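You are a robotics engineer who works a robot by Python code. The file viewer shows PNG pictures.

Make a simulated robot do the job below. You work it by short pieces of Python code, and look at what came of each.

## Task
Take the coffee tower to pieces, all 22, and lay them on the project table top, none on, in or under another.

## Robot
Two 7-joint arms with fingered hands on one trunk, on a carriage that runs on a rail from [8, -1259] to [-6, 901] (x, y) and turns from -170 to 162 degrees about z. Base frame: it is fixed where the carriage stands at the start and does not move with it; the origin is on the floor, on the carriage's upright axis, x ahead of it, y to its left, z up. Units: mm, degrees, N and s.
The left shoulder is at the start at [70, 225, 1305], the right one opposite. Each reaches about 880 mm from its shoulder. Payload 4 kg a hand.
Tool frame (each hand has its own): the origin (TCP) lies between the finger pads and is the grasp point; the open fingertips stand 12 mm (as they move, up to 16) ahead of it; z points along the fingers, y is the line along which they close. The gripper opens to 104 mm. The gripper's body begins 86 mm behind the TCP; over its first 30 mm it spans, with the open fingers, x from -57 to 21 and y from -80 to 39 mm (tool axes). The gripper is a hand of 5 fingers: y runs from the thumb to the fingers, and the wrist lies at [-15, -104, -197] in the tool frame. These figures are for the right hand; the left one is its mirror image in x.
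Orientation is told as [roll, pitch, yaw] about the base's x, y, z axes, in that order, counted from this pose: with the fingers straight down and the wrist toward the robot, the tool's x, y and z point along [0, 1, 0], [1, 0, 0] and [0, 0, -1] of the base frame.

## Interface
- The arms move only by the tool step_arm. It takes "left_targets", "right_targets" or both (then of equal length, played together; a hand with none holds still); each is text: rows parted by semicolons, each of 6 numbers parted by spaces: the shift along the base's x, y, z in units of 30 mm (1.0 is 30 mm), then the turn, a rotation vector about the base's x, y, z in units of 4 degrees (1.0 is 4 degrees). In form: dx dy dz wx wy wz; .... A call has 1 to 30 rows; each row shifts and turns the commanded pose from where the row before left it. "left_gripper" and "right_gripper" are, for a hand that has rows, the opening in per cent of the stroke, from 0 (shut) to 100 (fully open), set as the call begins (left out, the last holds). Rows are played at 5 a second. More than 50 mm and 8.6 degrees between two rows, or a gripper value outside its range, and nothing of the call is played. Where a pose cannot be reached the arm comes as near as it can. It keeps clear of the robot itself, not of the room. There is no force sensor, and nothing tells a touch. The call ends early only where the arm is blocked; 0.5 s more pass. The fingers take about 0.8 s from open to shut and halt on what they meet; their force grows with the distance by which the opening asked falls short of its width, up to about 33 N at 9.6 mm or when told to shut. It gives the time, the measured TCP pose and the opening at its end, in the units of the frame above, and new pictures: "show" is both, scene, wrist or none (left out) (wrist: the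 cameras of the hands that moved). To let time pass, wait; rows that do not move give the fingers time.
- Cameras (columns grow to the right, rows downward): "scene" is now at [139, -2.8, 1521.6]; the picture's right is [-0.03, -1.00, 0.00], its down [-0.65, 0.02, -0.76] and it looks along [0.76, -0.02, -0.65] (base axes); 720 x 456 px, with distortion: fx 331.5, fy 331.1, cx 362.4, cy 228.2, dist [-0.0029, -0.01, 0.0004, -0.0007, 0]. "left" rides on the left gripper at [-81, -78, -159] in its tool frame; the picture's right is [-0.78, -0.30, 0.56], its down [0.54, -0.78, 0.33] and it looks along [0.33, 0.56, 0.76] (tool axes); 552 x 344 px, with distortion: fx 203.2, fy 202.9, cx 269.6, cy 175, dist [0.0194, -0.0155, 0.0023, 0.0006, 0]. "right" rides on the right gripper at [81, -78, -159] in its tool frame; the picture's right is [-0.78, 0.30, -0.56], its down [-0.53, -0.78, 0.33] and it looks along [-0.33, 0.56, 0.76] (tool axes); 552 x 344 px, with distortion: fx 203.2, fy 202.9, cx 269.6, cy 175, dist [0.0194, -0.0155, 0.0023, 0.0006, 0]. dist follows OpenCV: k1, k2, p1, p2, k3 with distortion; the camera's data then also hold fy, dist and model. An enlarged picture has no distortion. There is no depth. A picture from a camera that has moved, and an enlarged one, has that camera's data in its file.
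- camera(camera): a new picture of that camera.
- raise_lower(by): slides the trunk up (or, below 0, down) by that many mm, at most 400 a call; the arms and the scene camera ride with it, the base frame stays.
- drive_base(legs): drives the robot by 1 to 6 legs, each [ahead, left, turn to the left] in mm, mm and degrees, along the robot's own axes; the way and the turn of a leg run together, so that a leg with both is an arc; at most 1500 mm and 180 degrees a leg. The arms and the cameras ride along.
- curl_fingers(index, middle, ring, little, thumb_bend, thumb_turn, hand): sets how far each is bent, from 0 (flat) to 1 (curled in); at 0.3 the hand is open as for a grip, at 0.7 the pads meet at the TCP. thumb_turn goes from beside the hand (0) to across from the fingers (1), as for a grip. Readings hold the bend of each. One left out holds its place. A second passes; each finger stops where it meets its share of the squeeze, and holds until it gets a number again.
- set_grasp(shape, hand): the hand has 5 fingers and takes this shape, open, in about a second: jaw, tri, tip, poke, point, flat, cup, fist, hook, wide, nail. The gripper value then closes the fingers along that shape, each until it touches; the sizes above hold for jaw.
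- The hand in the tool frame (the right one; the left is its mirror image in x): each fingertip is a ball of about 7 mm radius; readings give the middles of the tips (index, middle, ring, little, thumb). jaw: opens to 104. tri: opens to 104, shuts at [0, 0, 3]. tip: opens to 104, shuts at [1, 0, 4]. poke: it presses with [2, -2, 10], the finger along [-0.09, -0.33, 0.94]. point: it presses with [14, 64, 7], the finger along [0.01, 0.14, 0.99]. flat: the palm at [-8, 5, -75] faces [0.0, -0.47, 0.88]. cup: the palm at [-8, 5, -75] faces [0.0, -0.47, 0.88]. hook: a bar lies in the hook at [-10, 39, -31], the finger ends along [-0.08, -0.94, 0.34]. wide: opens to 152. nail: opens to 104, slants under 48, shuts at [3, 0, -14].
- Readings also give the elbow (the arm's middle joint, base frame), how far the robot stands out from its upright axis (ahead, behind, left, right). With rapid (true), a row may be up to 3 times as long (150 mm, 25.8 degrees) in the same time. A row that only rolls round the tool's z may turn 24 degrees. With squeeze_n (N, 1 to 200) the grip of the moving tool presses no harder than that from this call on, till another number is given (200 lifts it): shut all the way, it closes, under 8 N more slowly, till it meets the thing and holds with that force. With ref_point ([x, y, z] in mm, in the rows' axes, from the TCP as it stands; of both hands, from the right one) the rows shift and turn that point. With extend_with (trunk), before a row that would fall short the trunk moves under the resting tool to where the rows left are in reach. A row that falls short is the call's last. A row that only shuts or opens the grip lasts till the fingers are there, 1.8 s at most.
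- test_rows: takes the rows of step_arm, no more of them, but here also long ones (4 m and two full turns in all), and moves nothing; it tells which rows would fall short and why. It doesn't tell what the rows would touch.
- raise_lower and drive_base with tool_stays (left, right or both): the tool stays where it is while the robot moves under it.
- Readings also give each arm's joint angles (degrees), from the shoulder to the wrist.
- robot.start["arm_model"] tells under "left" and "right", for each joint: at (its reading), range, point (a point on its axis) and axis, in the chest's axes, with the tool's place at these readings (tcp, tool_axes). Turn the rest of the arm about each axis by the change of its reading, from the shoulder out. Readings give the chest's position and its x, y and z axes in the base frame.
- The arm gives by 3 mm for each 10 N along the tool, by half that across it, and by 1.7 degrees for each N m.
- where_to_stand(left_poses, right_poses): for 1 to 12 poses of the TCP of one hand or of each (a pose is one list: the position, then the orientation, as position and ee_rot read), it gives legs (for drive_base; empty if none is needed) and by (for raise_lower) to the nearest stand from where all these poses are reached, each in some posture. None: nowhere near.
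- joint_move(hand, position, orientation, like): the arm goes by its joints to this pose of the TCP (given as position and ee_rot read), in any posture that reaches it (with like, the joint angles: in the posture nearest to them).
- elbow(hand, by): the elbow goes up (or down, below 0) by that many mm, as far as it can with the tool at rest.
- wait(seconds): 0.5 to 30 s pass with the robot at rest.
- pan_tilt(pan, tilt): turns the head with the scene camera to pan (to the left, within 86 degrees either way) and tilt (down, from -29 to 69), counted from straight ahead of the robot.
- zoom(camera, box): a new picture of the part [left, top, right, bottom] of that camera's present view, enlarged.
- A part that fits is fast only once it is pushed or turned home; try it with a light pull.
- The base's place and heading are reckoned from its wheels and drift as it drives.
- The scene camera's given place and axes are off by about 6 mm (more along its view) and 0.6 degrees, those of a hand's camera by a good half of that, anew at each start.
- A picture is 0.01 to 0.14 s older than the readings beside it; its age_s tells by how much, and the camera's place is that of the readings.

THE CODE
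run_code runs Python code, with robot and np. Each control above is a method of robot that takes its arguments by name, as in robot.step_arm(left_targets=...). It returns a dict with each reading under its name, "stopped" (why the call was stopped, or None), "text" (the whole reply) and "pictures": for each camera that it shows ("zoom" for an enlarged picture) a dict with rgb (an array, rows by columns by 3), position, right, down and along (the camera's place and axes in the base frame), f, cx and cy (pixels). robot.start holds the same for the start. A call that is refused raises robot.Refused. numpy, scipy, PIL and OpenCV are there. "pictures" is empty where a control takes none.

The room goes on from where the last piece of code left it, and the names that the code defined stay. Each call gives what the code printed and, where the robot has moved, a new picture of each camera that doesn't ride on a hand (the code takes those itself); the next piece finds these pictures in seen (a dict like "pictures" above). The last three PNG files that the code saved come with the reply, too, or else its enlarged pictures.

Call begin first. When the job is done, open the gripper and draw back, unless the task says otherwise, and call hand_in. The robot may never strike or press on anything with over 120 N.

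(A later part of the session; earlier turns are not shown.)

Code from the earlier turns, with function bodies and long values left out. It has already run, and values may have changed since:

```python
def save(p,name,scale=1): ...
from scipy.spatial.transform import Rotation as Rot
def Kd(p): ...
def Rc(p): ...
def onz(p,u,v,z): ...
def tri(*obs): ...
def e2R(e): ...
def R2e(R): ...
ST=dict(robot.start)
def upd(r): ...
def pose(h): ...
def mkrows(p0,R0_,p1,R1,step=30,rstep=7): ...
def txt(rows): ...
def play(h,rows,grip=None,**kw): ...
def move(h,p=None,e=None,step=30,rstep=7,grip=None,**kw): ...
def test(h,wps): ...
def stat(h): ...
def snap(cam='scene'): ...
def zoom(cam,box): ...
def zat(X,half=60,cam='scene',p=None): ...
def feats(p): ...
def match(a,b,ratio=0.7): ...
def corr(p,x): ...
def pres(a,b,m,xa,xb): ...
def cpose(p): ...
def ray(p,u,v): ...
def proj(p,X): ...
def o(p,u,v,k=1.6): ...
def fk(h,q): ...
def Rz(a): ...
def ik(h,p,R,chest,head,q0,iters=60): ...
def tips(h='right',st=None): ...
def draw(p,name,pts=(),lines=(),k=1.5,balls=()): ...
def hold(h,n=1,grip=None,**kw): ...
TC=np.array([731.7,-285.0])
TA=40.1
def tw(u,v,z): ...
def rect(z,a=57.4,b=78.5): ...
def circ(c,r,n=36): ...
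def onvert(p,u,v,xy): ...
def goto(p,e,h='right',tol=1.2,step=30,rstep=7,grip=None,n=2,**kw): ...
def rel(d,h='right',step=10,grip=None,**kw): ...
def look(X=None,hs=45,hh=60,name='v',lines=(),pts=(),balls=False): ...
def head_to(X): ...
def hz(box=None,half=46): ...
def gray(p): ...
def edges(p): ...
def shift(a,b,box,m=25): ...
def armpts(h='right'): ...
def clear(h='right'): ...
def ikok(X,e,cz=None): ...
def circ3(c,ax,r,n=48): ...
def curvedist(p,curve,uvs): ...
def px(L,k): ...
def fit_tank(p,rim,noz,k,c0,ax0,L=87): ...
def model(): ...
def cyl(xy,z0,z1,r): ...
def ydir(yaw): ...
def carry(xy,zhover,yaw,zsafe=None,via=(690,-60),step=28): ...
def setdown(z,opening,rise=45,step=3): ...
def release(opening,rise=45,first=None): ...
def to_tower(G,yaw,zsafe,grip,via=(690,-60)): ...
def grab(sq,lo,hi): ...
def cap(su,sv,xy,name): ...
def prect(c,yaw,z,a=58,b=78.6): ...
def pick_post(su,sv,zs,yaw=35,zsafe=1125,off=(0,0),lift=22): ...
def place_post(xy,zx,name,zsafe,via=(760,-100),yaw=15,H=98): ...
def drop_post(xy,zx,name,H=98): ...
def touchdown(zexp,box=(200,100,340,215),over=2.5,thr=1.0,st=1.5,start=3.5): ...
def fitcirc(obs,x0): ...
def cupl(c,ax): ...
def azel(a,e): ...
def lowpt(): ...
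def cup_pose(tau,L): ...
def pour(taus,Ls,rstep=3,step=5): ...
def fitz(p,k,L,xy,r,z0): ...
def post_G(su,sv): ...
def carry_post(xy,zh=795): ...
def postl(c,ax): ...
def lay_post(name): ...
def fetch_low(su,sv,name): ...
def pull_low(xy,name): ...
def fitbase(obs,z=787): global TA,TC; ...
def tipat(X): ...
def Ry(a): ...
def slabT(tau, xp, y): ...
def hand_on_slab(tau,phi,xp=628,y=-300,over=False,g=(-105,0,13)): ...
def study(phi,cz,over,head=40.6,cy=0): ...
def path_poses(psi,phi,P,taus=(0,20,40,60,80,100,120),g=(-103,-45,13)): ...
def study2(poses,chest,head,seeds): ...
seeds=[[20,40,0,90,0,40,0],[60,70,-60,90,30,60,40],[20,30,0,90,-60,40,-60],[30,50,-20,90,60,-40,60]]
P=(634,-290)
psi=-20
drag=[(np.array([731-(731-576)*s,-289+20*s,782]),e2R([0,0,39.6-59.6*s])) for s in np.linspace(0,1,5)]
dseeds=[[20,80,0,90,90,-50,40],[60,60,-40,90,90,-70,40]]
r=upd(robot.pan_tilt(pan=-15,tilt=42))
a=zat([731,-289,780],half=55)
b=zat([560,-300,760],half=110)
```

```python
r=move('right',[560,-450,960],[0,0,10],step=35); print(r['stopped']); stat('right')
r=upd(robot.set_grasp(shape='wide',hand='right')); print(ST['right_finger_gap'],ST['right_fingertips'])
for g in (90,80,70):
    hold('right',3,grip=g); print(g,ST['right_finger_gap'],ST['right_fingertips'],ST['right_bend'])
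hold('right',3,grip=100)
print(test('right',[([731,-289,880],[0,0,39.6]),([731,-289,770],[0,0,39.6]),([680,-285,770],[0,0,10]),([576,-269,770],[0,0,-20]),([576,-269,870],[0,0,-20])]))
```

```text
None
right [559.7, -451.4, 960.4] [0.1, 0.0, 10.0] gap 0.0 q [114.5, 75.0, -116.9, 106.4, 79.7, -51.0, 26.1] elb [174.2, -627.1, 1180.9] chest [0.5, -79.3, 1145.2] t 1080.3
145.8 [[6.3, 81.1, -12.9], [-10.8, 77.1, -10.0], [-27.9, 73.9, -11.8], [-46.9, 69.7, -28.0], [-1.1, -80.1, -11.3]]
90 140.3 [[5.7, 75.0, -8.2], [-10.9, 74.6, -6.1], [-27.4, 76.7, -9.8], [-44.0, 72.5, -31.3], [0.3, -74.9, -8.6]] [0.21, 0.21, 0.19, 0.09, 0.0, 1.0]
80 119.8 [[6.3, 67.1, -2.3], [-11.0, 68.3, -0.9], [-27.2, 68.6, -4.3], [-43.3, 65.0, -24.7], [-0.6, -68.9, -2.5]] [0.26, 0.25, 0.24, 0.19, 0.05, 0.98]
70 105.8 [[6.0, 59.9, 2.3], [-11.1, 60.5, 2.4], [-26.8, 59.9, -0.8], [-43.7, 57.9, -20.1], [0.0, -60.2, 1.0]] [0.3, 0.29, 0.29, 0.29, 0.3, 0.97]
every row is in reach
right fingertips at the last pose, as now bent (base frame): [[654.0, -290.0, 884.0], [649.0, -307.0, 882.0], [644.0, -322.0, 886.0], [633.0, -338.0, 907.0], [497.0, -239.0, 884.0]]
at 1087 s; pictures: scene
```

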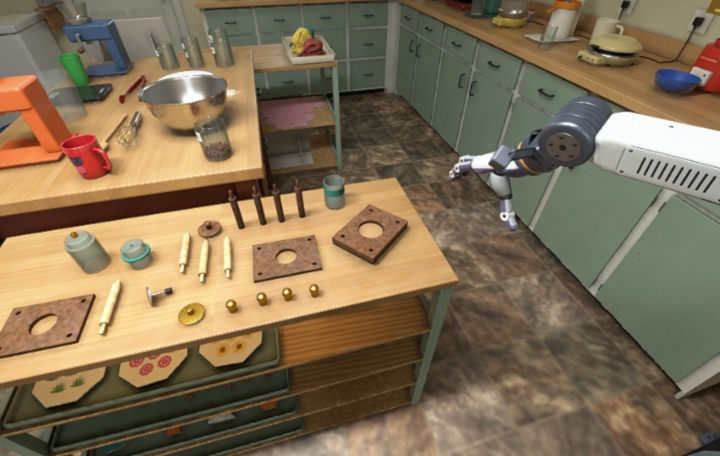

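```python
pc=tw(0,-8,0)
r=goto([pc[0],pc[1],880],[0,0,39.6],step=30); print(r['stopped']); stat('right')
r=goto([pc[0],pc[1],800],[0,0,39.6],step=15); print(r['stopped']); stat('right')
print(tips().round(1)); 
T=tips(); print([(Rz(-TA)@(t-[TC[0],TC[1],0])).round(1).tolist() for t in T])
a,b=look(np.array([731,-289,790]),hs=70,hh=150,lines=[rect(787,61.6,82.5)],balls=True)
```

```text
None
right [725.5, -283.1, 880.1] [-0.3, 0.0, 39.6] gap 151.5 q [90.2, 34.6, -104.3, 60.8, 109.3, -42.2, -20.4] elb [362.9, -476.4, 1141.9] chest [-0.7, -80.0, 1145.6] t 1089.8
None
right [726.3, -284.2, 800.3] [-0.3, 0.1, 39.6] gap 151.5 q [81.2, 31.6, -102.9, 54.5, 110.1, -36.6, -26.2] elb [367.5, -465.0, 1099.7] chest [1.5, -80.0, 1147.7] t 1091.9
[[ 785.6 -227.9  814.8]
 [ 796.6 -239.4  813.4]
 [ 807.5 -252.6  817.3]
 [ 816.1 -269.8  838.9]
 [ 662.1 -336.8  815.5]]
[[80.9, 12.8, 814.8], [82.1, -3.0, 813.4], [82.1, -20.2, 817.3], [77.8, -38.9, 838.9], [-83.6, 7.5, 815.5]]
at 1092 s; pictures: scene, v_s.png, v_h.png
```

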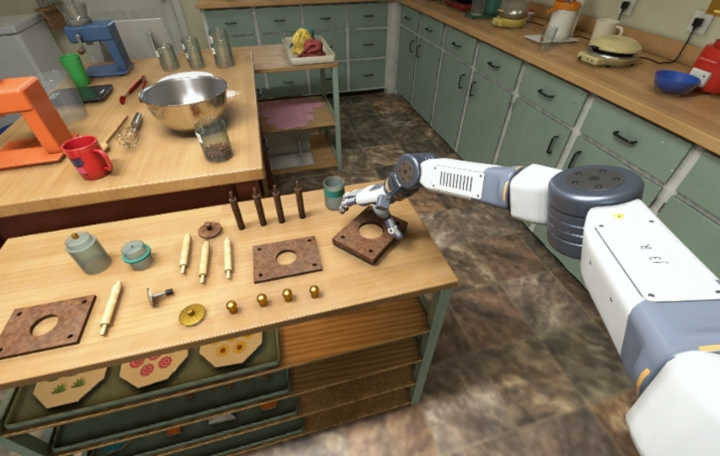

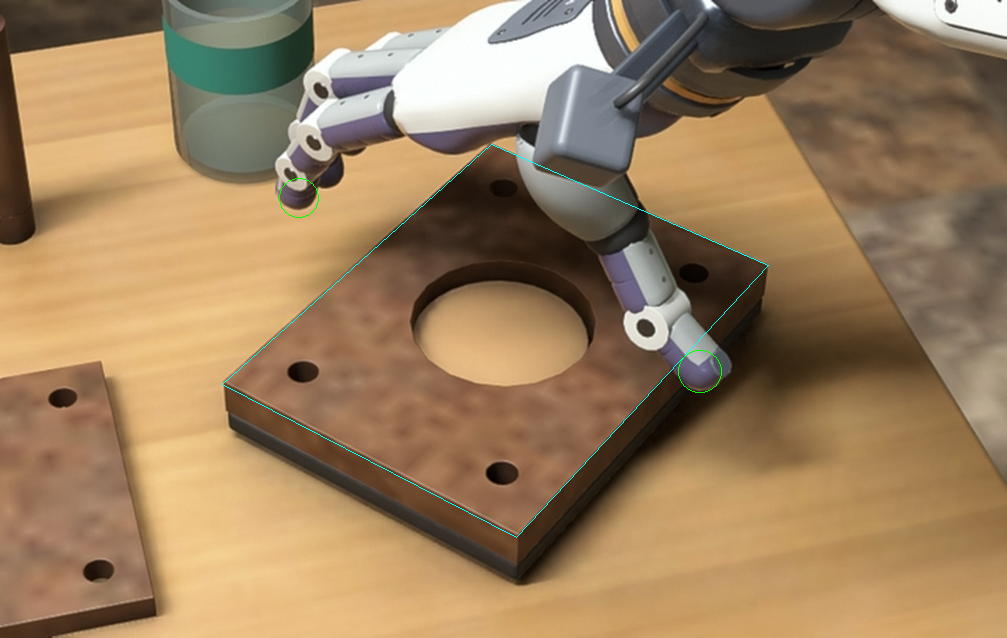

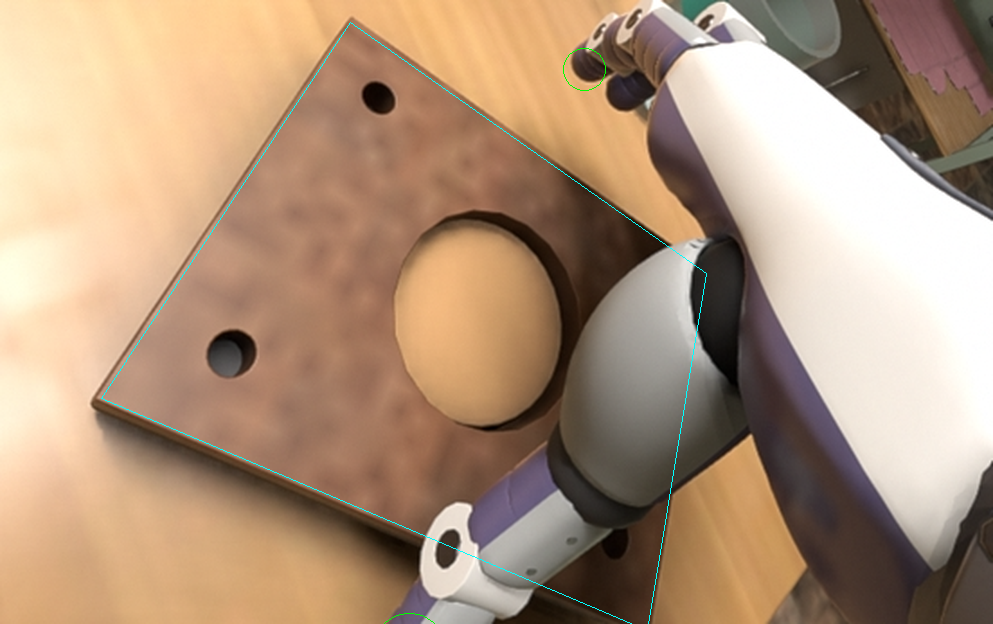

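```python
r=goto([pc[0],pc[1],774.5],[0,0,39.6],step=8); print(r['stopped']); stat('right')
r=hold('right',5,grip=0,squeeze_n=25); print(r['stopped']); stat('right')
T=tips(); print([(Rz(-TA)@(t-[TC[0],TC[1],0])).round(1).tolist() for t in T])
a,b=look(np.array([731,-289,790]),hs=70,hh=200,lines=[rect(787,61.6,82.5)],balls=True)
```

```text
None
right [726.4, -284.2, 774.4] [-0.1, 0.1, 39.5] gap 151.5 q [78.7, 30.5, -101.6, 52.1, 110.2, -35.8, -28.2] elb [367.5, -459.1, 1078.5] chest [0.6, -80.2, 1139.8] t 1093.8
None
right [725.8, -283.7, 775.2] [-0.2, 0.0, 39.8] gap 120.2 q [78.7, 30.4, -101.4, 51.9, 110.4, -36.3, -28.6] elb [368.5, -458.4, 1078.8] chest [0.8, -80.1, 1139.8] t 1096.1
[[66.1, 14.1, 779.2], [65.6, -2.6, 775.2], [66.7, -19.6, 779.9], [55.8, -34.5, 794.4], [-67.8, 7.7, 777.5]]
at 1096 s; pictures: scene, v_s.png, v_h.png
```

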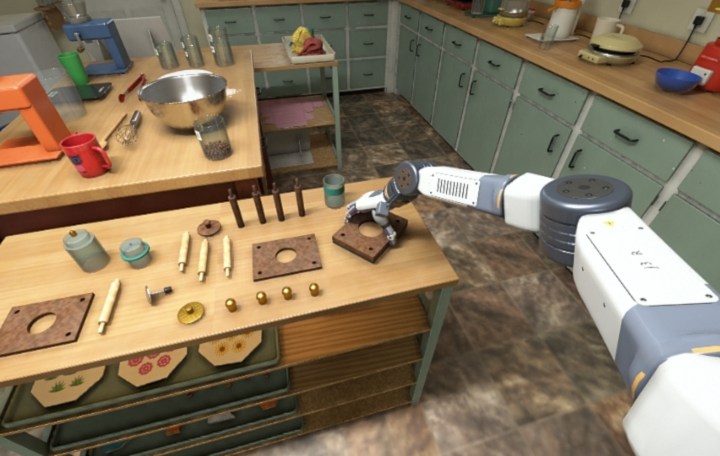

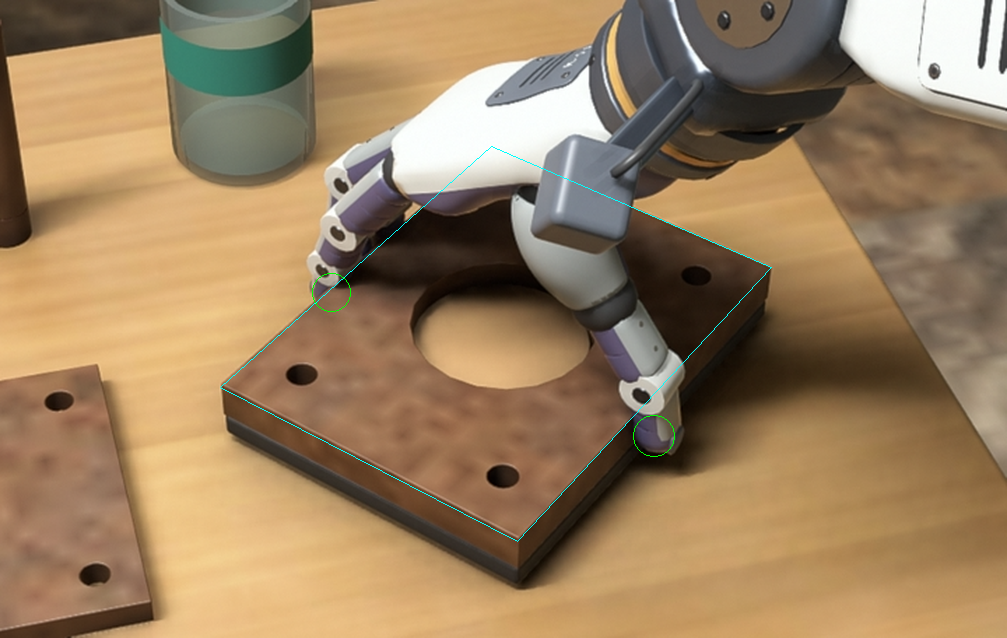

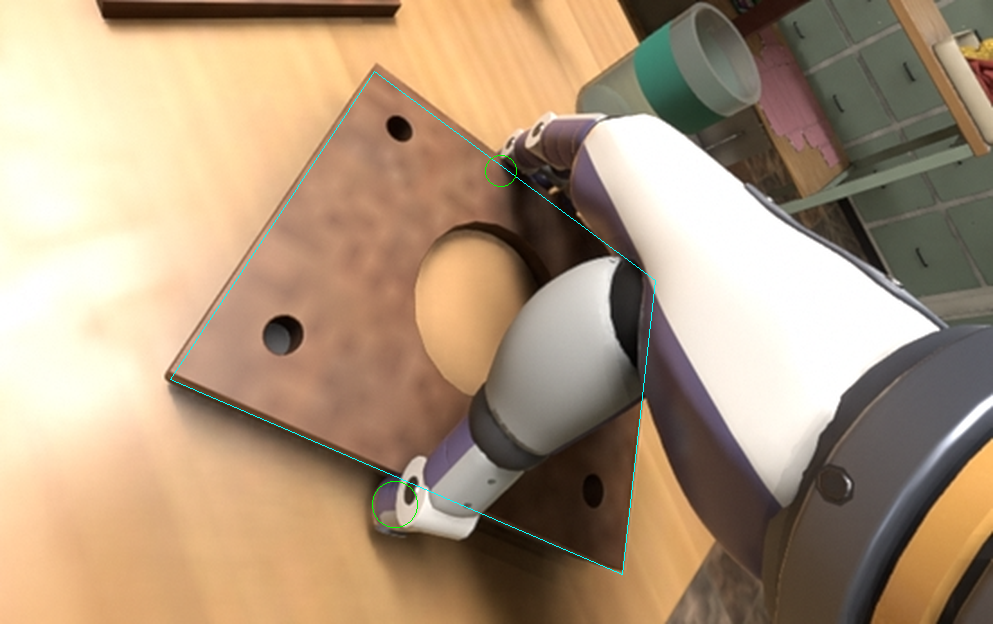

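```python
off=Rz(-TA)@(pose('right')[0]-[TC[0],TC[1],0]); print(off)
def dragto(c,yaw,z=775.5,step=8,rstep=3):
    global TC,TA
    p=np.array([c[0],c[1],0])+Rz(yaw)@np.array([off[0],off[1],0]); p[2]=z
    r=move('right',p,[0,0,yaw],step=step,rstep=rstep); TC=np.array(c,float);TA=yaw
    print(r['stopped']); stat('right'); print(ST['right_fingertips'])
dragto((690,-289),20)
a,b=look(np.array([TC[0],TC[1],790]),hs=70,hh=200,lines=[rect(787,61.6,82.5)],balls=True)
```

```text
[ -0.7   7.8 775.2]
None
right [690.5, -283.3, 775.8] [-0.2, 0.1, 20.5] gap 118.9 q [91.1, 34.9, -122.3, 74.2, 77.8, -25.9, 33.4] elb [359.2, -482.2, 1131.8] chest [0.6, -78.2, 1135.2] t 1098.0
[[5.1, 69.2, -3.0], [-12.0, 67.9, -0.5], [-28.0, 67.9, -4.3], [-42.6, 56.3, -19.1], [0.6, -65.6, -2.0]]
at 1098 s; pictures: scene, v_s.png, v_h.png
```

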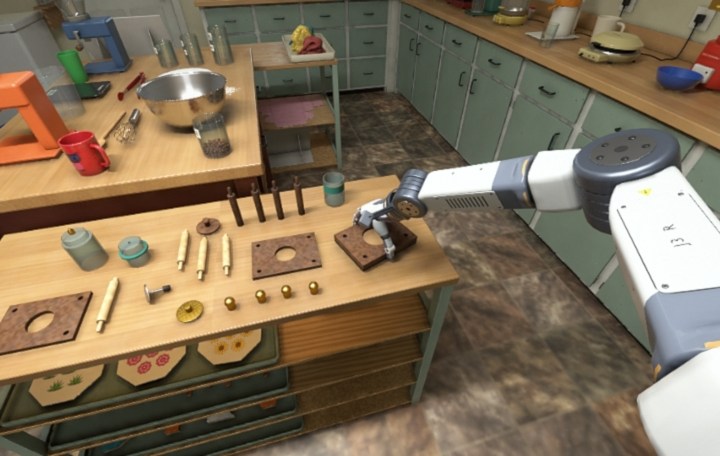

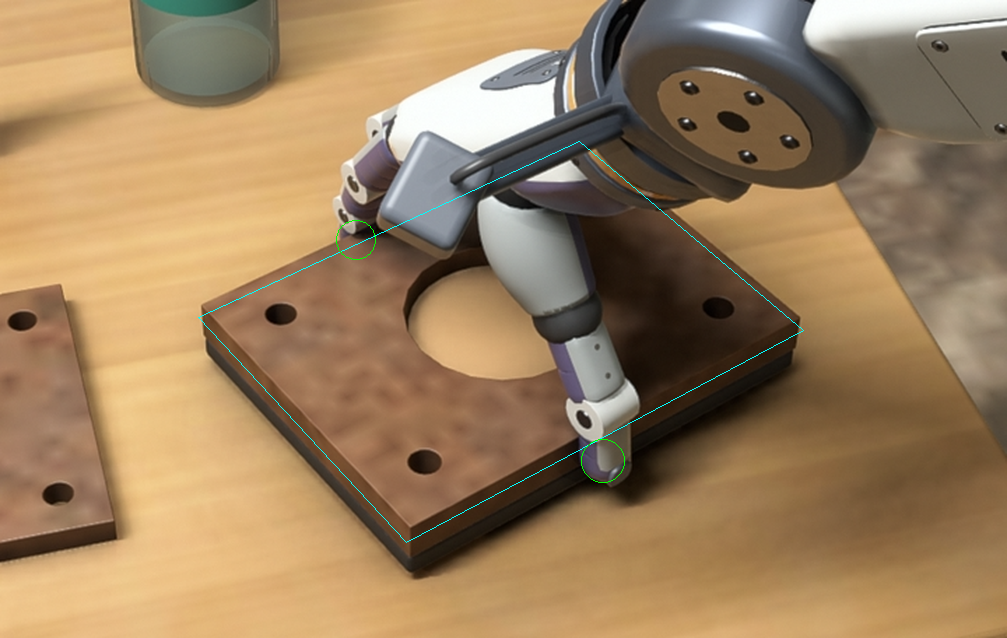

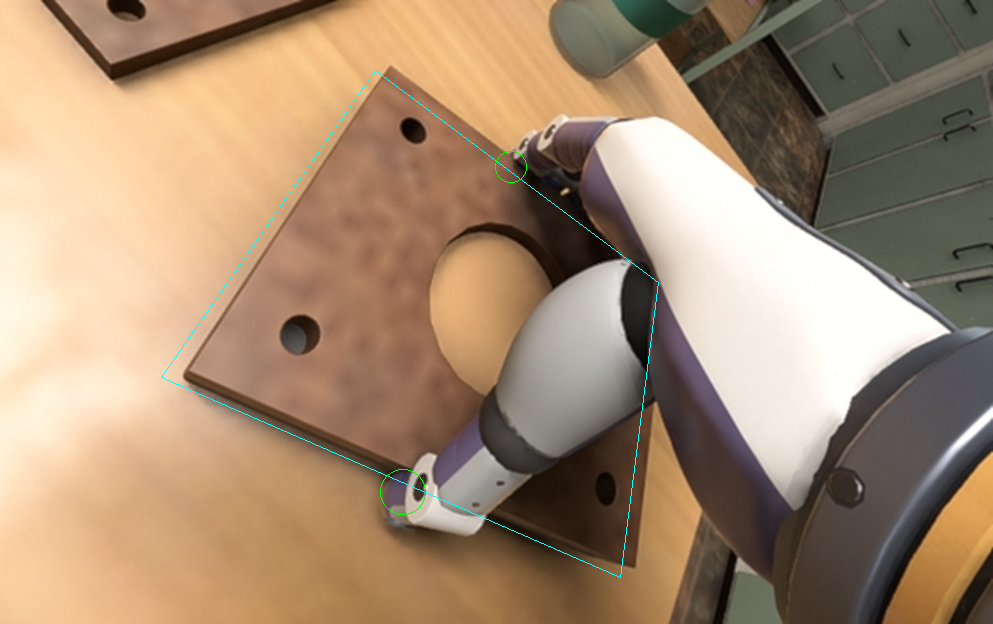

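```python
dragto((645,-280),-21)
a,b=look(np.array([TC[0],TC[1],790]),hs=80,hh=200,lines=[rect(787,61.6,82.5)],balls=True)
```

```text
None
right [648.0, -272.9, 777.0] [0.0, -0.8, -20.3] gap 117.5 q [88.8, 33.2, -116.7, 88.5, 46.4, -60.5, 97.7] elb [367.8, -472.2, 1120.7] chest [0.3, -78.1, 1134.9] t 1101.4
[[4.8, 66.9, -1.8], [-12.7, 65.7, 0.7], [-28.0, 65.6, -3.3], [-42.6, 56.3, -19.1], [2.8, -67.9, -3.3]]
at 1101 s; pictures: scene, v_s.png, v_h.png
```

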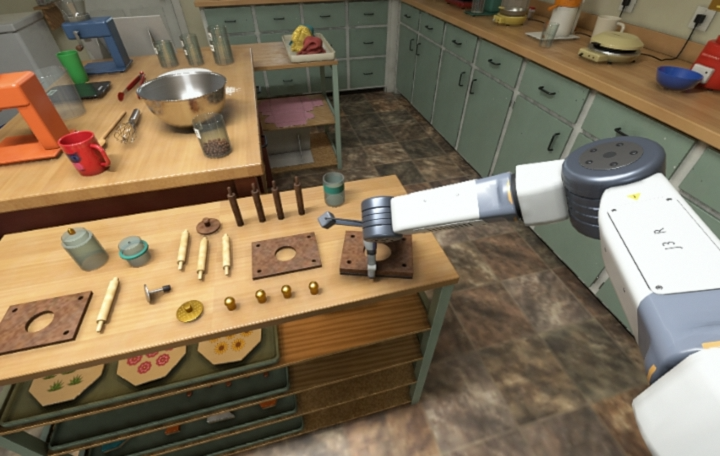

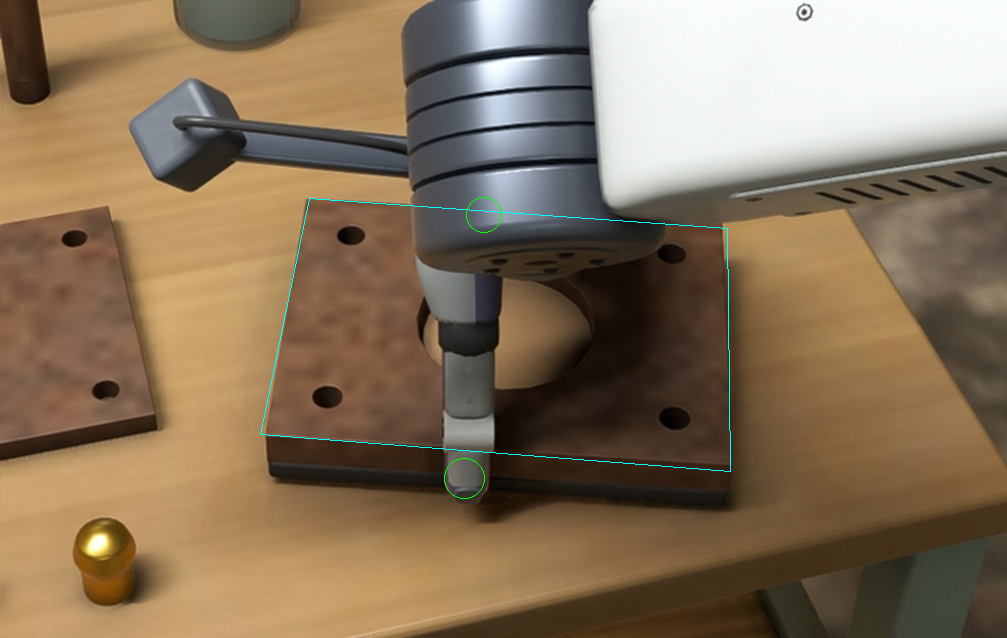

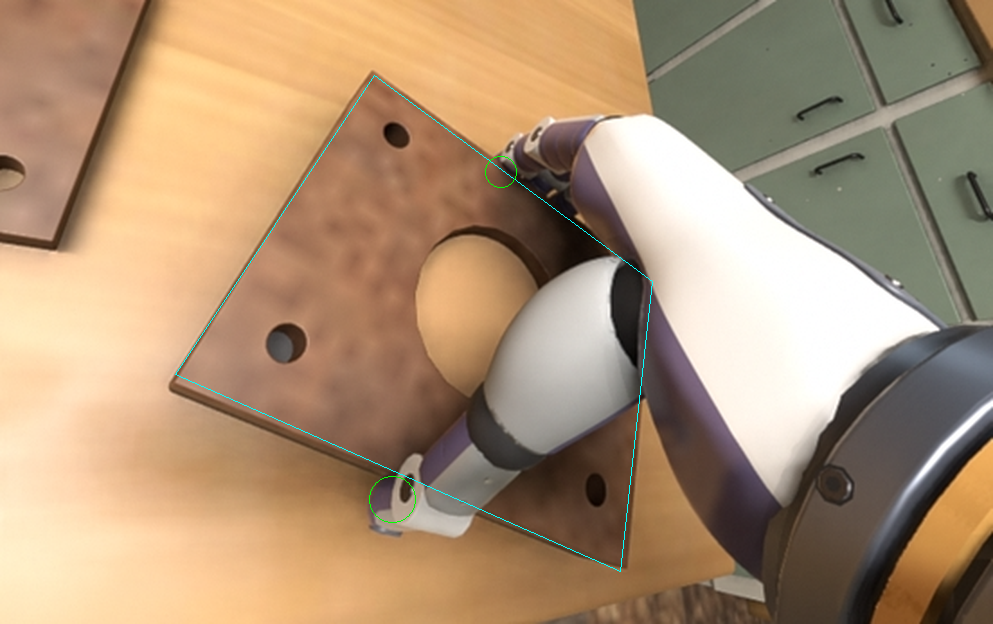

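```python
dragto((576,-272),-22)
a,b=look(np.array([TC[0],TC[1],790]),hs=80,hh=200,lines=[rect(787,61.6,82.5),np.array([[541,-100,761],[541,-440,761]])],balls=True)
```

```text
None
right [581.6, -263.4, 776.6] [0.3, -0.2, -23.3] gap 118.2 q [86.7, 36.9, -116.6, 101.8, 40.3, -69.1, 108.6] elb [354.4, -491.0, 1124.0] chest [1.0, -79.9, 1148.4] t 1103.7
[[6.2, 70.8, -4.5], [-10.9, 70.7, -1.1], [-26.8, 70.0, -5.0], [-42.6, 56.3, -19.1], [5.7, -62.4, -0.4]]
at 1104 s; pictures: scene, v_s.png, v_h.png
```

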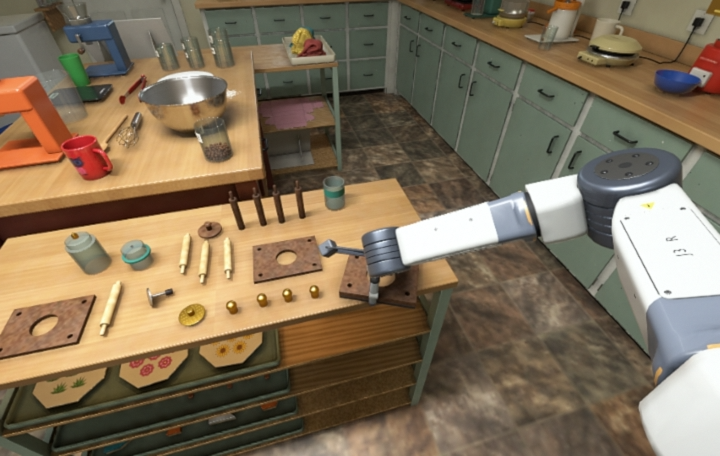

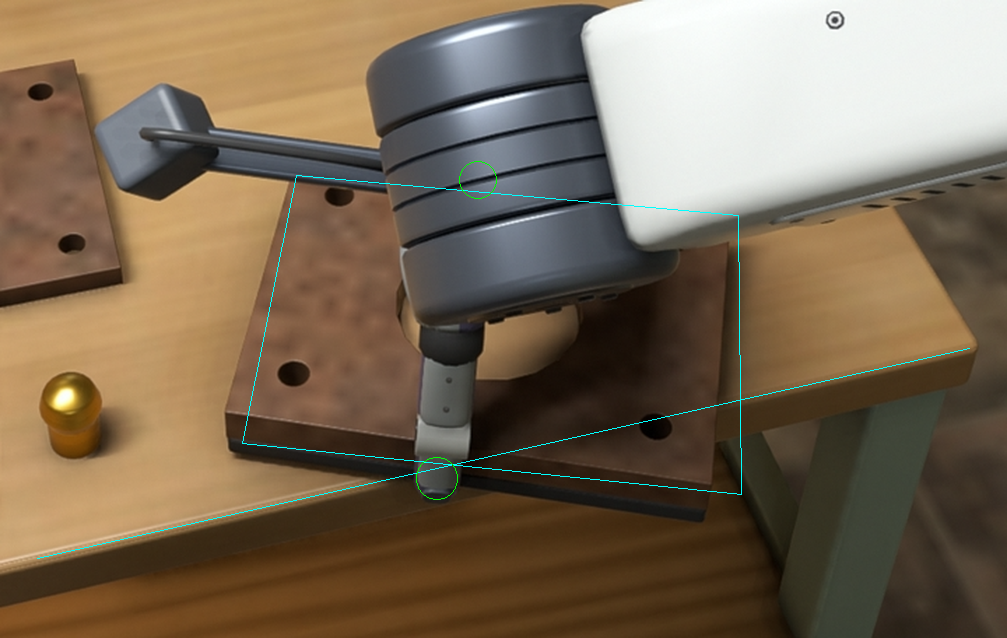

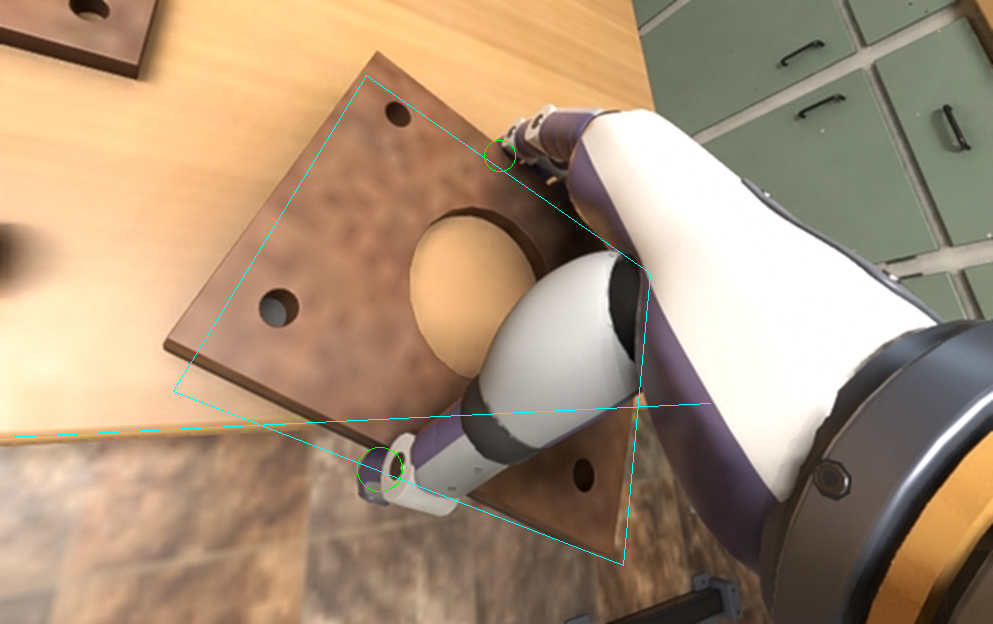

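```python
fitbase([(a,1.4,-1,-1,(226,410)),(a,1.4,-1,1,(712,484)),(b,1.8,1,-1,(378,52)),(b,1.8,-1,-1,(164,345))])
print([tw(su*61.6,sv*82.5,787).round(1).tolist() for su,sv in [(-1,-1),(-1,1),(1,1),(1,-1)]])
print('grip pt',tw(-61.6+20,50,774))
```

```text
base [584.06, -269.63, -24.94] 4.334182538169614
[[563.0, -168.8, 787.0], [493.4, -318.5, 787.0], [605.1, -370.4, 787.0], [674.7, -220.8, 787.0]]
grip pt [ 525.3 -297.4  774. ]
at 1104 s; pictures: none, as the robot has not moved
```

```python
r=rel([-8,-3,0],step=3); print(r['stopped']); stat('right')
r=hold('right',4,grip=100); stat('right')
r=rel([0,0,30],step=10); r=rel([0,-10,80],step=20); stat('right')
r=move('right',[520,-420,950],[0,0,0],step=30); stat('right')
a=zat([576,-272,780],half=65)
TC=np.array([576.,-272.])
draw(a,'a.png',lines=[rect(787,61.6,82.5),np.array([[541,-100,761],[541,-440,761]])],k=1.6)
```

```text
None
right [573.7, -265.1, 776.1] [0.4, -0.2, -23.1] gap 117.3 q [86.6, 37.8, -116.7, 103.7, 39.6, -69.8, 109.3] elb [351.6, -497.4, 1122.5] chest [1.3, -79.5, 1148.4] t 1104.7
right [567.6, -265.0, 773.9] [0.1, 0.6, -23.3] gap 151.5 q [86.2, 37.9, -116.9, 104.1, 39.8, -70.0, 109.6] elb [352.3, -496.9, 1120.6] chest [0.5, -79.8, 1148.4] t 1106.4
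right [566.8, -273.8, 882.4] [0.2, 0.4, -23.2] gap 151.5 q [96.3, 44.0, -109.9, 111.8, 51.0, -77.5, 100.5] elb [329.0, -526.8, 1169.9] chest [-0.2, -79.2, 1148.7] t 1109.0
right [521.5, -422.3, 948.8] [0.0, 0.1, -0.3] gap 151.5 q [105.0, 77.6, -107.1, 119.1, 64.2, -60.0, 49.7] elb [163.9, -633.4, 1167.0] chest [0.0, -79.4, 1148.8] t 1110.6
at 1111 s; pictures: scene, a.png
```

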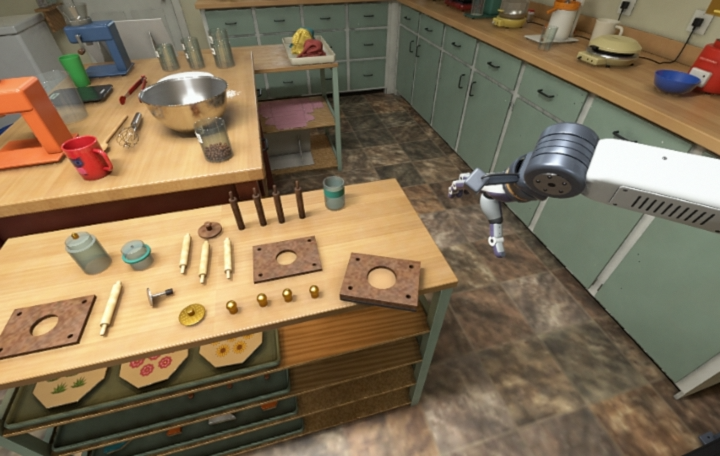

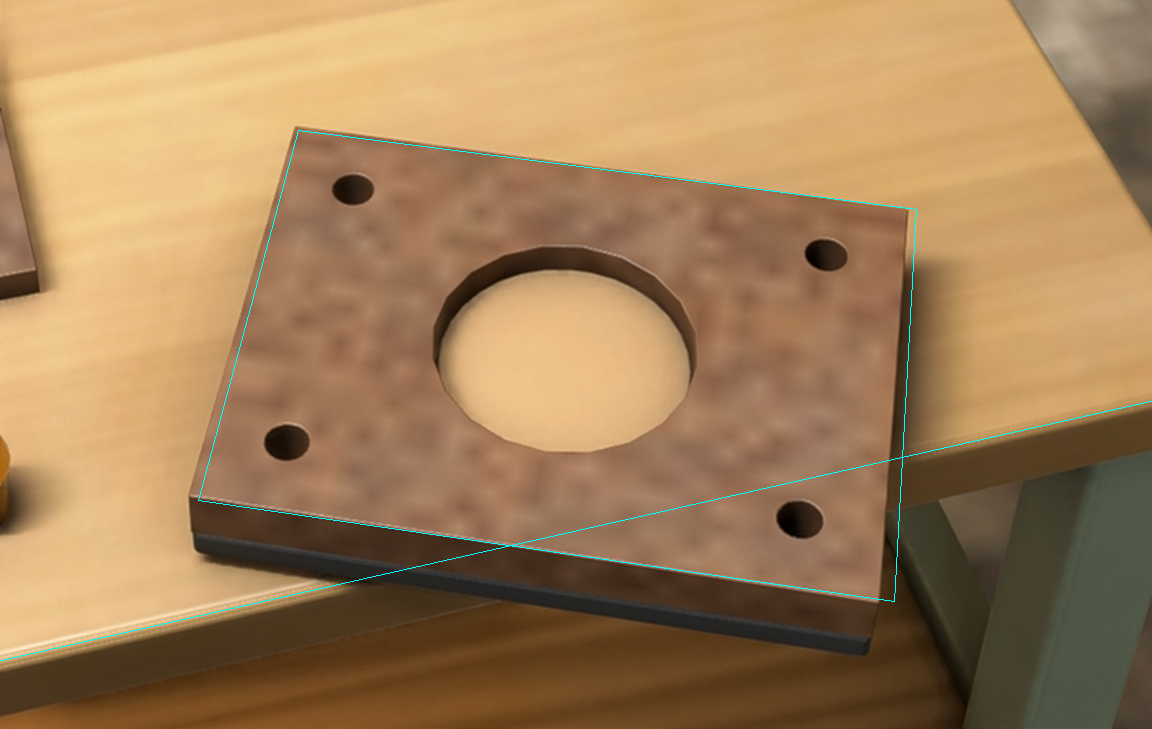

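```python
fitbase([(a,1.6,1,-1,(295,126)),(a,1.6,1,1,(909,209)),(a,1.6,-1,1,(878,602)),(a,1.6,-1,-1,(189,495))])
for uv in [(295,126),(909,209),(878,602),(189,495)]: print(onz(*o(a,*uv),787).round(1))
r=move('right',[420,-480,1010],[0,0,0],step=30); stat('right')
r=upd(robot.set_grasp(shape='jaw',hand='right'))
PV=tw(61.6,0,0)[:2]; PHI=58
poses=path_poses(TA,PHI,PV,g=(-103,-46,13))
ch=np.array(ST['chest position'])
b=study2(poses,ch,0.4,seeds); print(b[0]); print(b[1].round())
p0,R0=poses[0]; print(p0,R2e(R0))
ppre=np.array([430,-400,960.])
q,e,pts=ik('right',ppre,R0,ch,0.4,b[1][0]); print(q.round(),e); print(pts.round())
```

```text
base [577.44, -269.96, -25.64] 1.8102386622821314
[ 668.5 -222.6  787. ]
[ 597.8 -370.9  787. ]
[ 486.2 -317.   787. ]
[ 557.1 -169.5  787. ]
right [416.6, -476.5, 1010.6] [0.0, -0.1, 0.1] gap 151.5 q [109.3, 99.5, -93.2, 130.7, 78.1, -72.4, 33.0] elb [39.5, -641.6, 1124.3] chest [-0.0, -78.7, 1139.9] t 1112.1
34.43905745833153
[[ -1.  27. -20.  71.   8.  68.  22.]
 [ -9.  31. -16.  91.  18.  41.  30.]
 [-11.  34. -11. 104.  28.  15.  37.]
 [ -6.  36.  -6. 110.  38. -11.  45.]
 [  5.  40.  -7. 106.  48. -32.  54.]
 [ 20.  42. -12.  94.  62. -48.  59.]
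 [ 35.  40. -17.  75.  73. -64.  60.]]
solution.py:74: UserWarning: Gimbal lock detected. Setting third angle to zero since it is not possible to uniquely determine all angles.
[ 516.8 -295.7  774. ] [ 32.4 -90.    0. ]
[-34.  49.   9. 111.  25.  54.  26.] 0.005192984808489322
[[  71. -233. 1140.]
 [  72. -303. 1140.]
 [  35. -380. 1084.]
 [ -34. -561.  943.]
 [  63. -557.  906.]
 [ 271. -518.  856.]
 [ 308. -495.  889.]]
at 1113 s; pictures: scene
```

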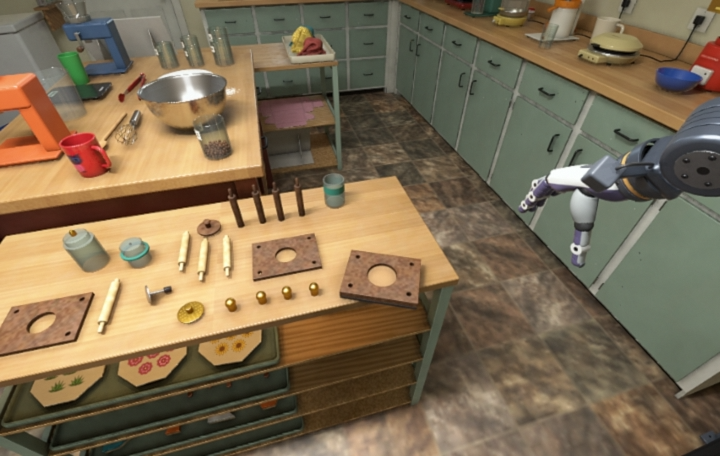

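```python
import warnings; warnings.filterwarnings('ignore')
q,e,pts=ik('right',ppre,e2R([0,-80,32]),ch,0.4,q); print(q.round(),e)
try:
    r=upd(robot.joint_move(hand='right',position=ppre.tolist(),orientation=[0,-80,32],like=[float(x) for x in q])); print(r['stopped']); stat('right')
except robot.Refused as ex: print('REF',ex)
```

```text
[-42.  53.  16. 116.  26.  45.  27.] 0.030347737378771635
REF it found no way there; nothing moved
at 1113 s; pictures: scene
```

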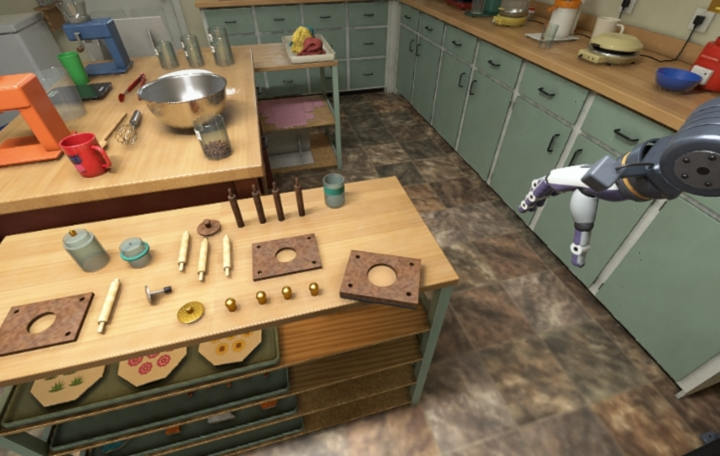

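```python
r=move('right',[560,-450,960],[0,-25,15],step=30); print(r['stopped']); stat('right')
r=upd(robot.elbow(hand='right',by=-150)); print(r['stopped']); stat('right')
print(test('right',[([500,-420,950],[0,-60,25]),([440,-380,900],R0),([430,-350,780],R0)]))
```

```text
None
right [562.1, -451.6, 958.5] [0.0, -25.0, 15.1] gap 99.1 q [95.8, 87.9, -105.2, 115.3, 55.8, -22.9, 34.3] elb [108.1, -643.7, 1142.8] chest [-0.0, -78.8, 1144.5] t 1114.8
None
right [562.3, -452.1, 958.8] [0.0, -25.0, 15.0] gap 99.1 q [4.0, 64.0, 4.7, 115.3, 60.9, -46.8, 9.0] elb [102.7, -610.5, 999.8] chest [0.3, -78.8, 1145.0] t 1118.0
every row is in reach
right fingertips at the last pose, as now bent (base frame): [[428.0, -344.0, 840.0], [438.0, -357.0, 840.0], [443.0, -374.0, 842.0], [435.0, -397.0, 839.0], [430.0, -349.0, 722.0]]
at 1118 s; pictures: scene
```

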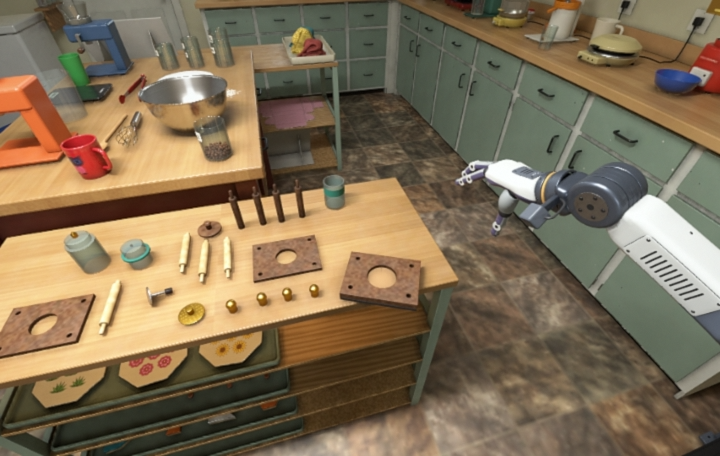

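```python
r=move('right',[480,-410,950],[0,-60,25],step=30); print(r['stopped']); stat('right')
r=move('right',[425,-370,900],R0,step=30); print(r['stopped']); stat('right')
app=R0[:,2]
r=goto(p0-100*app+[0,0,2],R0,step=25,grip=75); print(r['stopped']); stat('right')
print(pose('right')[1].round(3)); print(tips().round(1))
hp=snap('right'); draw(hp,'h.png',lines=[rect(787,61.6,82.5),rect(761,61.6,82.5),np.array([[541,-100,761],[541,-440,761]])],k=2)
b=zat([510,-290,770],half=80,cam='right'); draw(b,'b.png',lines=[rect(787,61.6,82.5),rect(761,61.6,82.5),np.array([[541,-100,761],[541,-440,761]])],k=2)
```

```text
None
right [478.6, -410.2, 951.8] [-0.3, -60.2, 25.0] gap 99.1 q [-23.7, 31.1, 27.4, 122.4, 111.9, -29.0, -66.6] elb [-27.2, -487.6, 877.9] chest [-1.0, -78.3, 1147.0] t 1119.7
None
right [424.9, -370.5, 900.9] [-133.2, -89.6, 165.3] gap 99.1 q [-16.0, 0.9, 32.6, 103.3, 139.6, -69.1, -107.0] elb [-2.1, -319.0, 814.2] chest [-1.4, -77.8, 1143.4] t 1121.2
None
right [430.6, -348.5, 775.5] [-78.7, -89.8, 111.0] gap 80.9 q [-10.3, -0.9, 31.2, 77.7, 138.3, -84.5, -122.5] elb [28.7, -306.7, 806.7] chest [-1.5, -78.1, 1143.3] t 1124.0
[[-0.5 -0.   0.8]
 [ 0.8  0.   0.5]
 [-0.   1.  -0. ]]
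[[ 430.4 -341.2  821.4]
 [ 439.9 -355.5  821.8]
 [ 446.  -371.3  822.5]
 [ 442.5 -391.2  819.9]
 [ 434.2 -346.4  728.7]]
at 1124 s; pictures: scene, h.png, b.png
```

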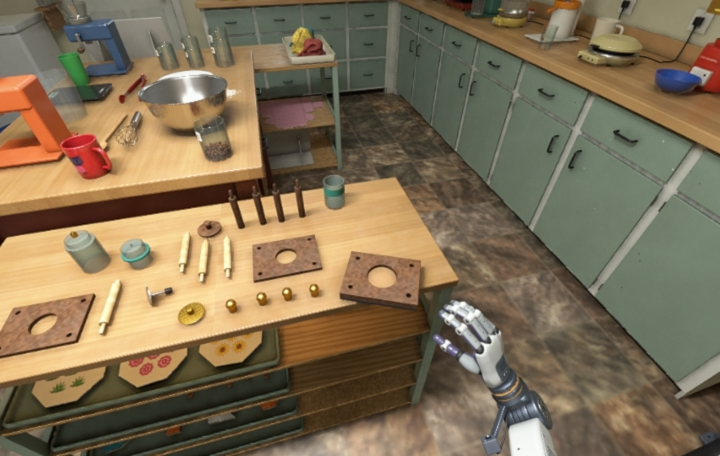

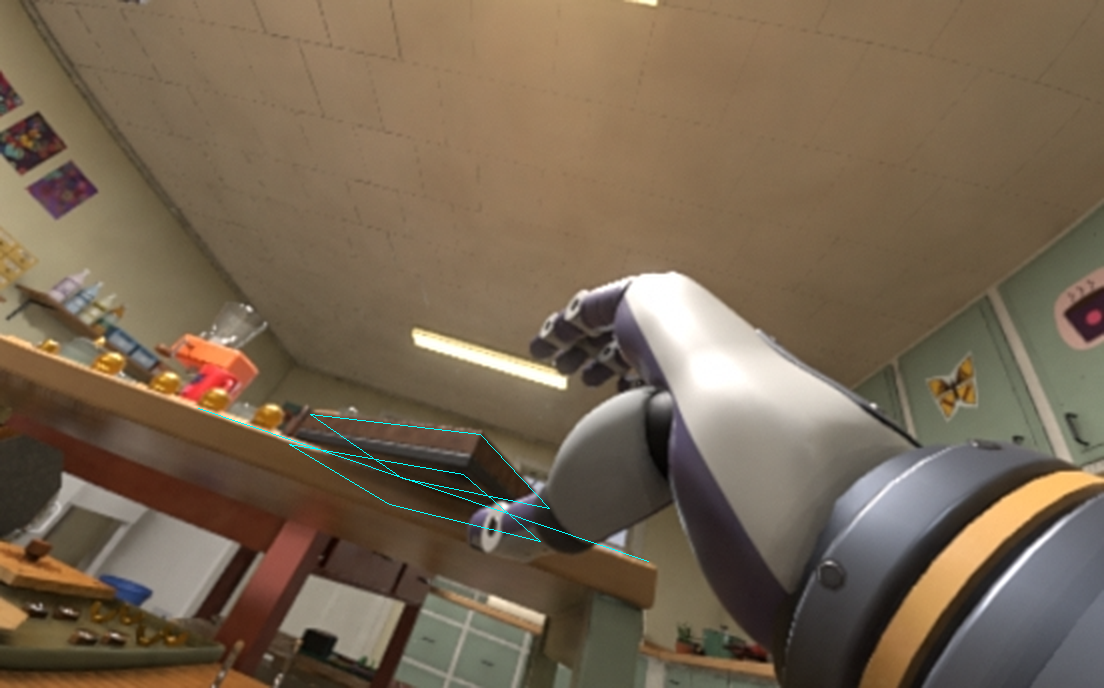

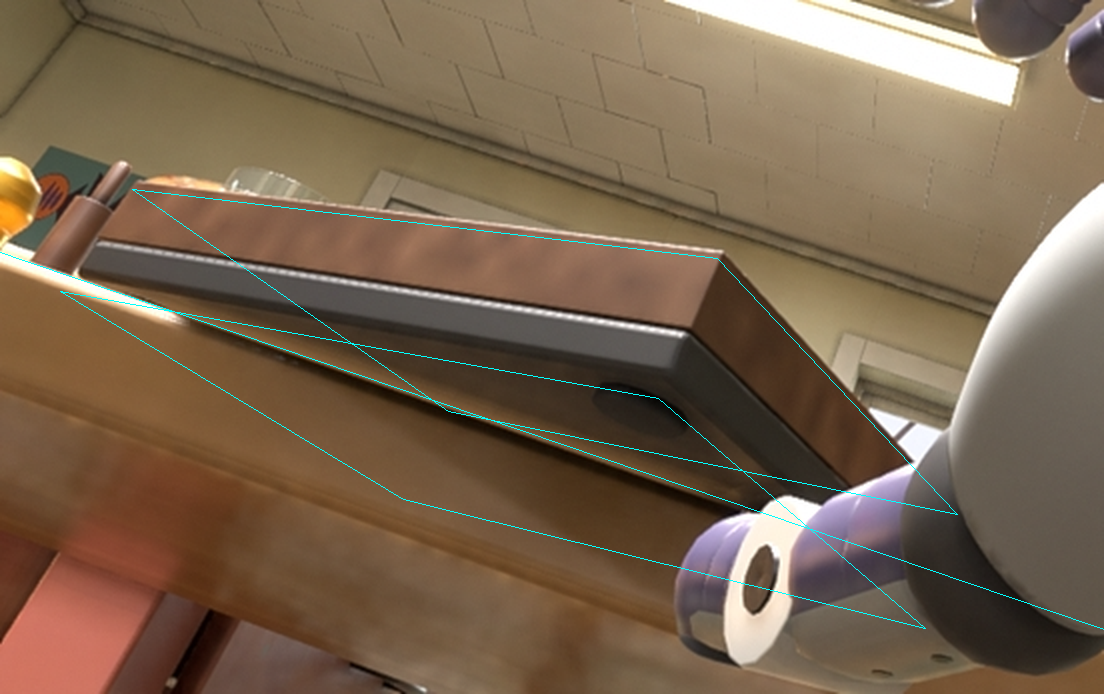

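```python
poses=path_poses(TA,PHI,PV,taus=(0,15,30,45,60,75,90,105,120),g=(-103,-46,13))
print(test('right',poses))
q=np.array(ST['right_joint angles']);ch=np.array(ST['chest position'])
for p,R in poses:
    q,e,pts=ik('right',p,R,ch,0.4,q); print(q.round(),round(e,1))
```

```text
every row is in reach
right fingertips at the last pose, as now bent (base frame): [[713.0, -382.0, 838.0], [703.0, -387.0, 826.0], [693.0, -395.0, 814.0], [680.0, -410.0, 812.0], [637.0, -349.0, 881.0]]
[   1.   -3.   26.   69.  134.  -79. -127.] 0.3
[  -5.   -4.   24.   86.  130.  -60. -109.] 0.0
[ -9.   0.  18.  98. 122. -41. -87.] 0.0
[-10.  17.   6. 106. 112. -18. -55.] 0.0
[  3.  55. -28. 109. 125.  15. -27.] 0.0
[ 25.  66. -50. 107. 159.  17. -34.] 0.0
[  79.   68. -109.  100.  160.   12.   -5.] 0.0
[  98.   60. -131.   90.  160.   -2.   17.] 0.0
[  96.   54. -130.   74.  160.  -22.   30.] 0.0
at 1124 s; pictures: scene
```

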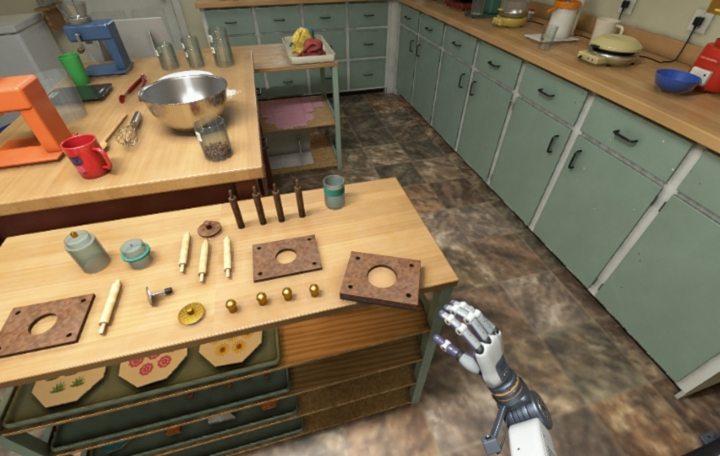

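```python
r=upd(robot.raise_lower(by=115)); stat('right')
up=np.array([0,0,115.])
r=goto(p0+up,R0,step=20,grip=40); stat('right')
def err(p,R):
    pc,Rc=pose('right'); return (pc-p).round(1).tolist(),round(float(np.degrees(Rot.from_matrix(R@Rc.T).magnitude())),1)
def arc(taus,shiftv=np.zeros(3),g=(-103,-46,13),**kw):
    ps=path_poses(TA,PHI,PV,taus=taus,g=g)
    pa,Ra=pose('right');rows=[]
    for p,R in ps:
        rows+=mkrows(pa,Ra,p+shiftv,R,30,7);pa,Ra=p+shiftv,R
    r=play('right',rows,None,**kw)
    print(taus[-1],r['stopped'],err(pa,Ra),np.round(ST['right_joint angles']).tolist(),'gap',ST['right_finger_gap'],'ch',ST['chest position'][2])
    return r
for t0_ in range(0,120,15):
    r=arc([t0_+3*i for i in range(1,6)],up)
    if r['stopped']: break
```

```text
right [430.7, -347.5, 891.1] [-58.6, -89.8, 91.3] gap 80.9 q [-10.5, -0.1, 30.4, 77.6, 139.1, -84.2, -122.5] elb [28.5, -313.6, 925.2] chest [0.7, -78.5, 1258.7] t 1126.0
right [517.9, -296.8, 889.3] [-94.7, -89.9, 127.0] gap 40.9 q [0.0, -1.1, 23.0, 69.0, 137.1, -77.9, -129.2] elb [87.8, -304.5, 920.3] chest [0.2, -78.8, 1259.4] t 1128.9
15 None ([-0.5, 1.7, -1.5], 0.6) [-8.0, 1.0, 17.0, 86.0, 138.0, -56.0, -114.0] gap 40.9 ch 1259.3
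30 None ([0.3, -0.1, -1.0], 0.3) [-11.0, 7.0, 11.0, 98.0, 135.0, -35.0, -95.0] gap 40.9 ch 1259.4
45 None ([-0.6, -0.8, 1.9], 0.2) [-11.0, 23.0, 0.0, 106.0, 132.0, -12.0, -71.0] gap 40.9 ch 1259.4
60 None ([1.6, 0.2, -1.2], 0.3) [-2.0, 48.0, -18.0, 109.0, 146.0, 10.0, -54.0] gap 40.9 ch 1259.4
75 None ([-2.6, 0.0, -0.2], 0.5) [21.0, 64.0, -44.0, 108.0, 164.0, 17.0, -43.0] gap 40.9 ch 1259.1
90 None ([2.1, -0.4, 0.8], 0.1) [76.0, 68.0, -104.0, 100.0, 165.0, 12.0, -11.0] gap 40.9 ch 1259.0
105 None ([-1.8, 1.3, -0.9], 0.2) [98.0, 60.0, -131.0, 90.0, 165.0, -2.0, 12.0] gap 40.9 ch 1259.0
120 None ([-0.6, -1.3, -0.0], 0.3) [96.0, 53.0, -130.0, 74.0, 161.0, -21.0, 29.0] gap 40.9 ch 1263.6
at 1141 s; pictures: scene
```

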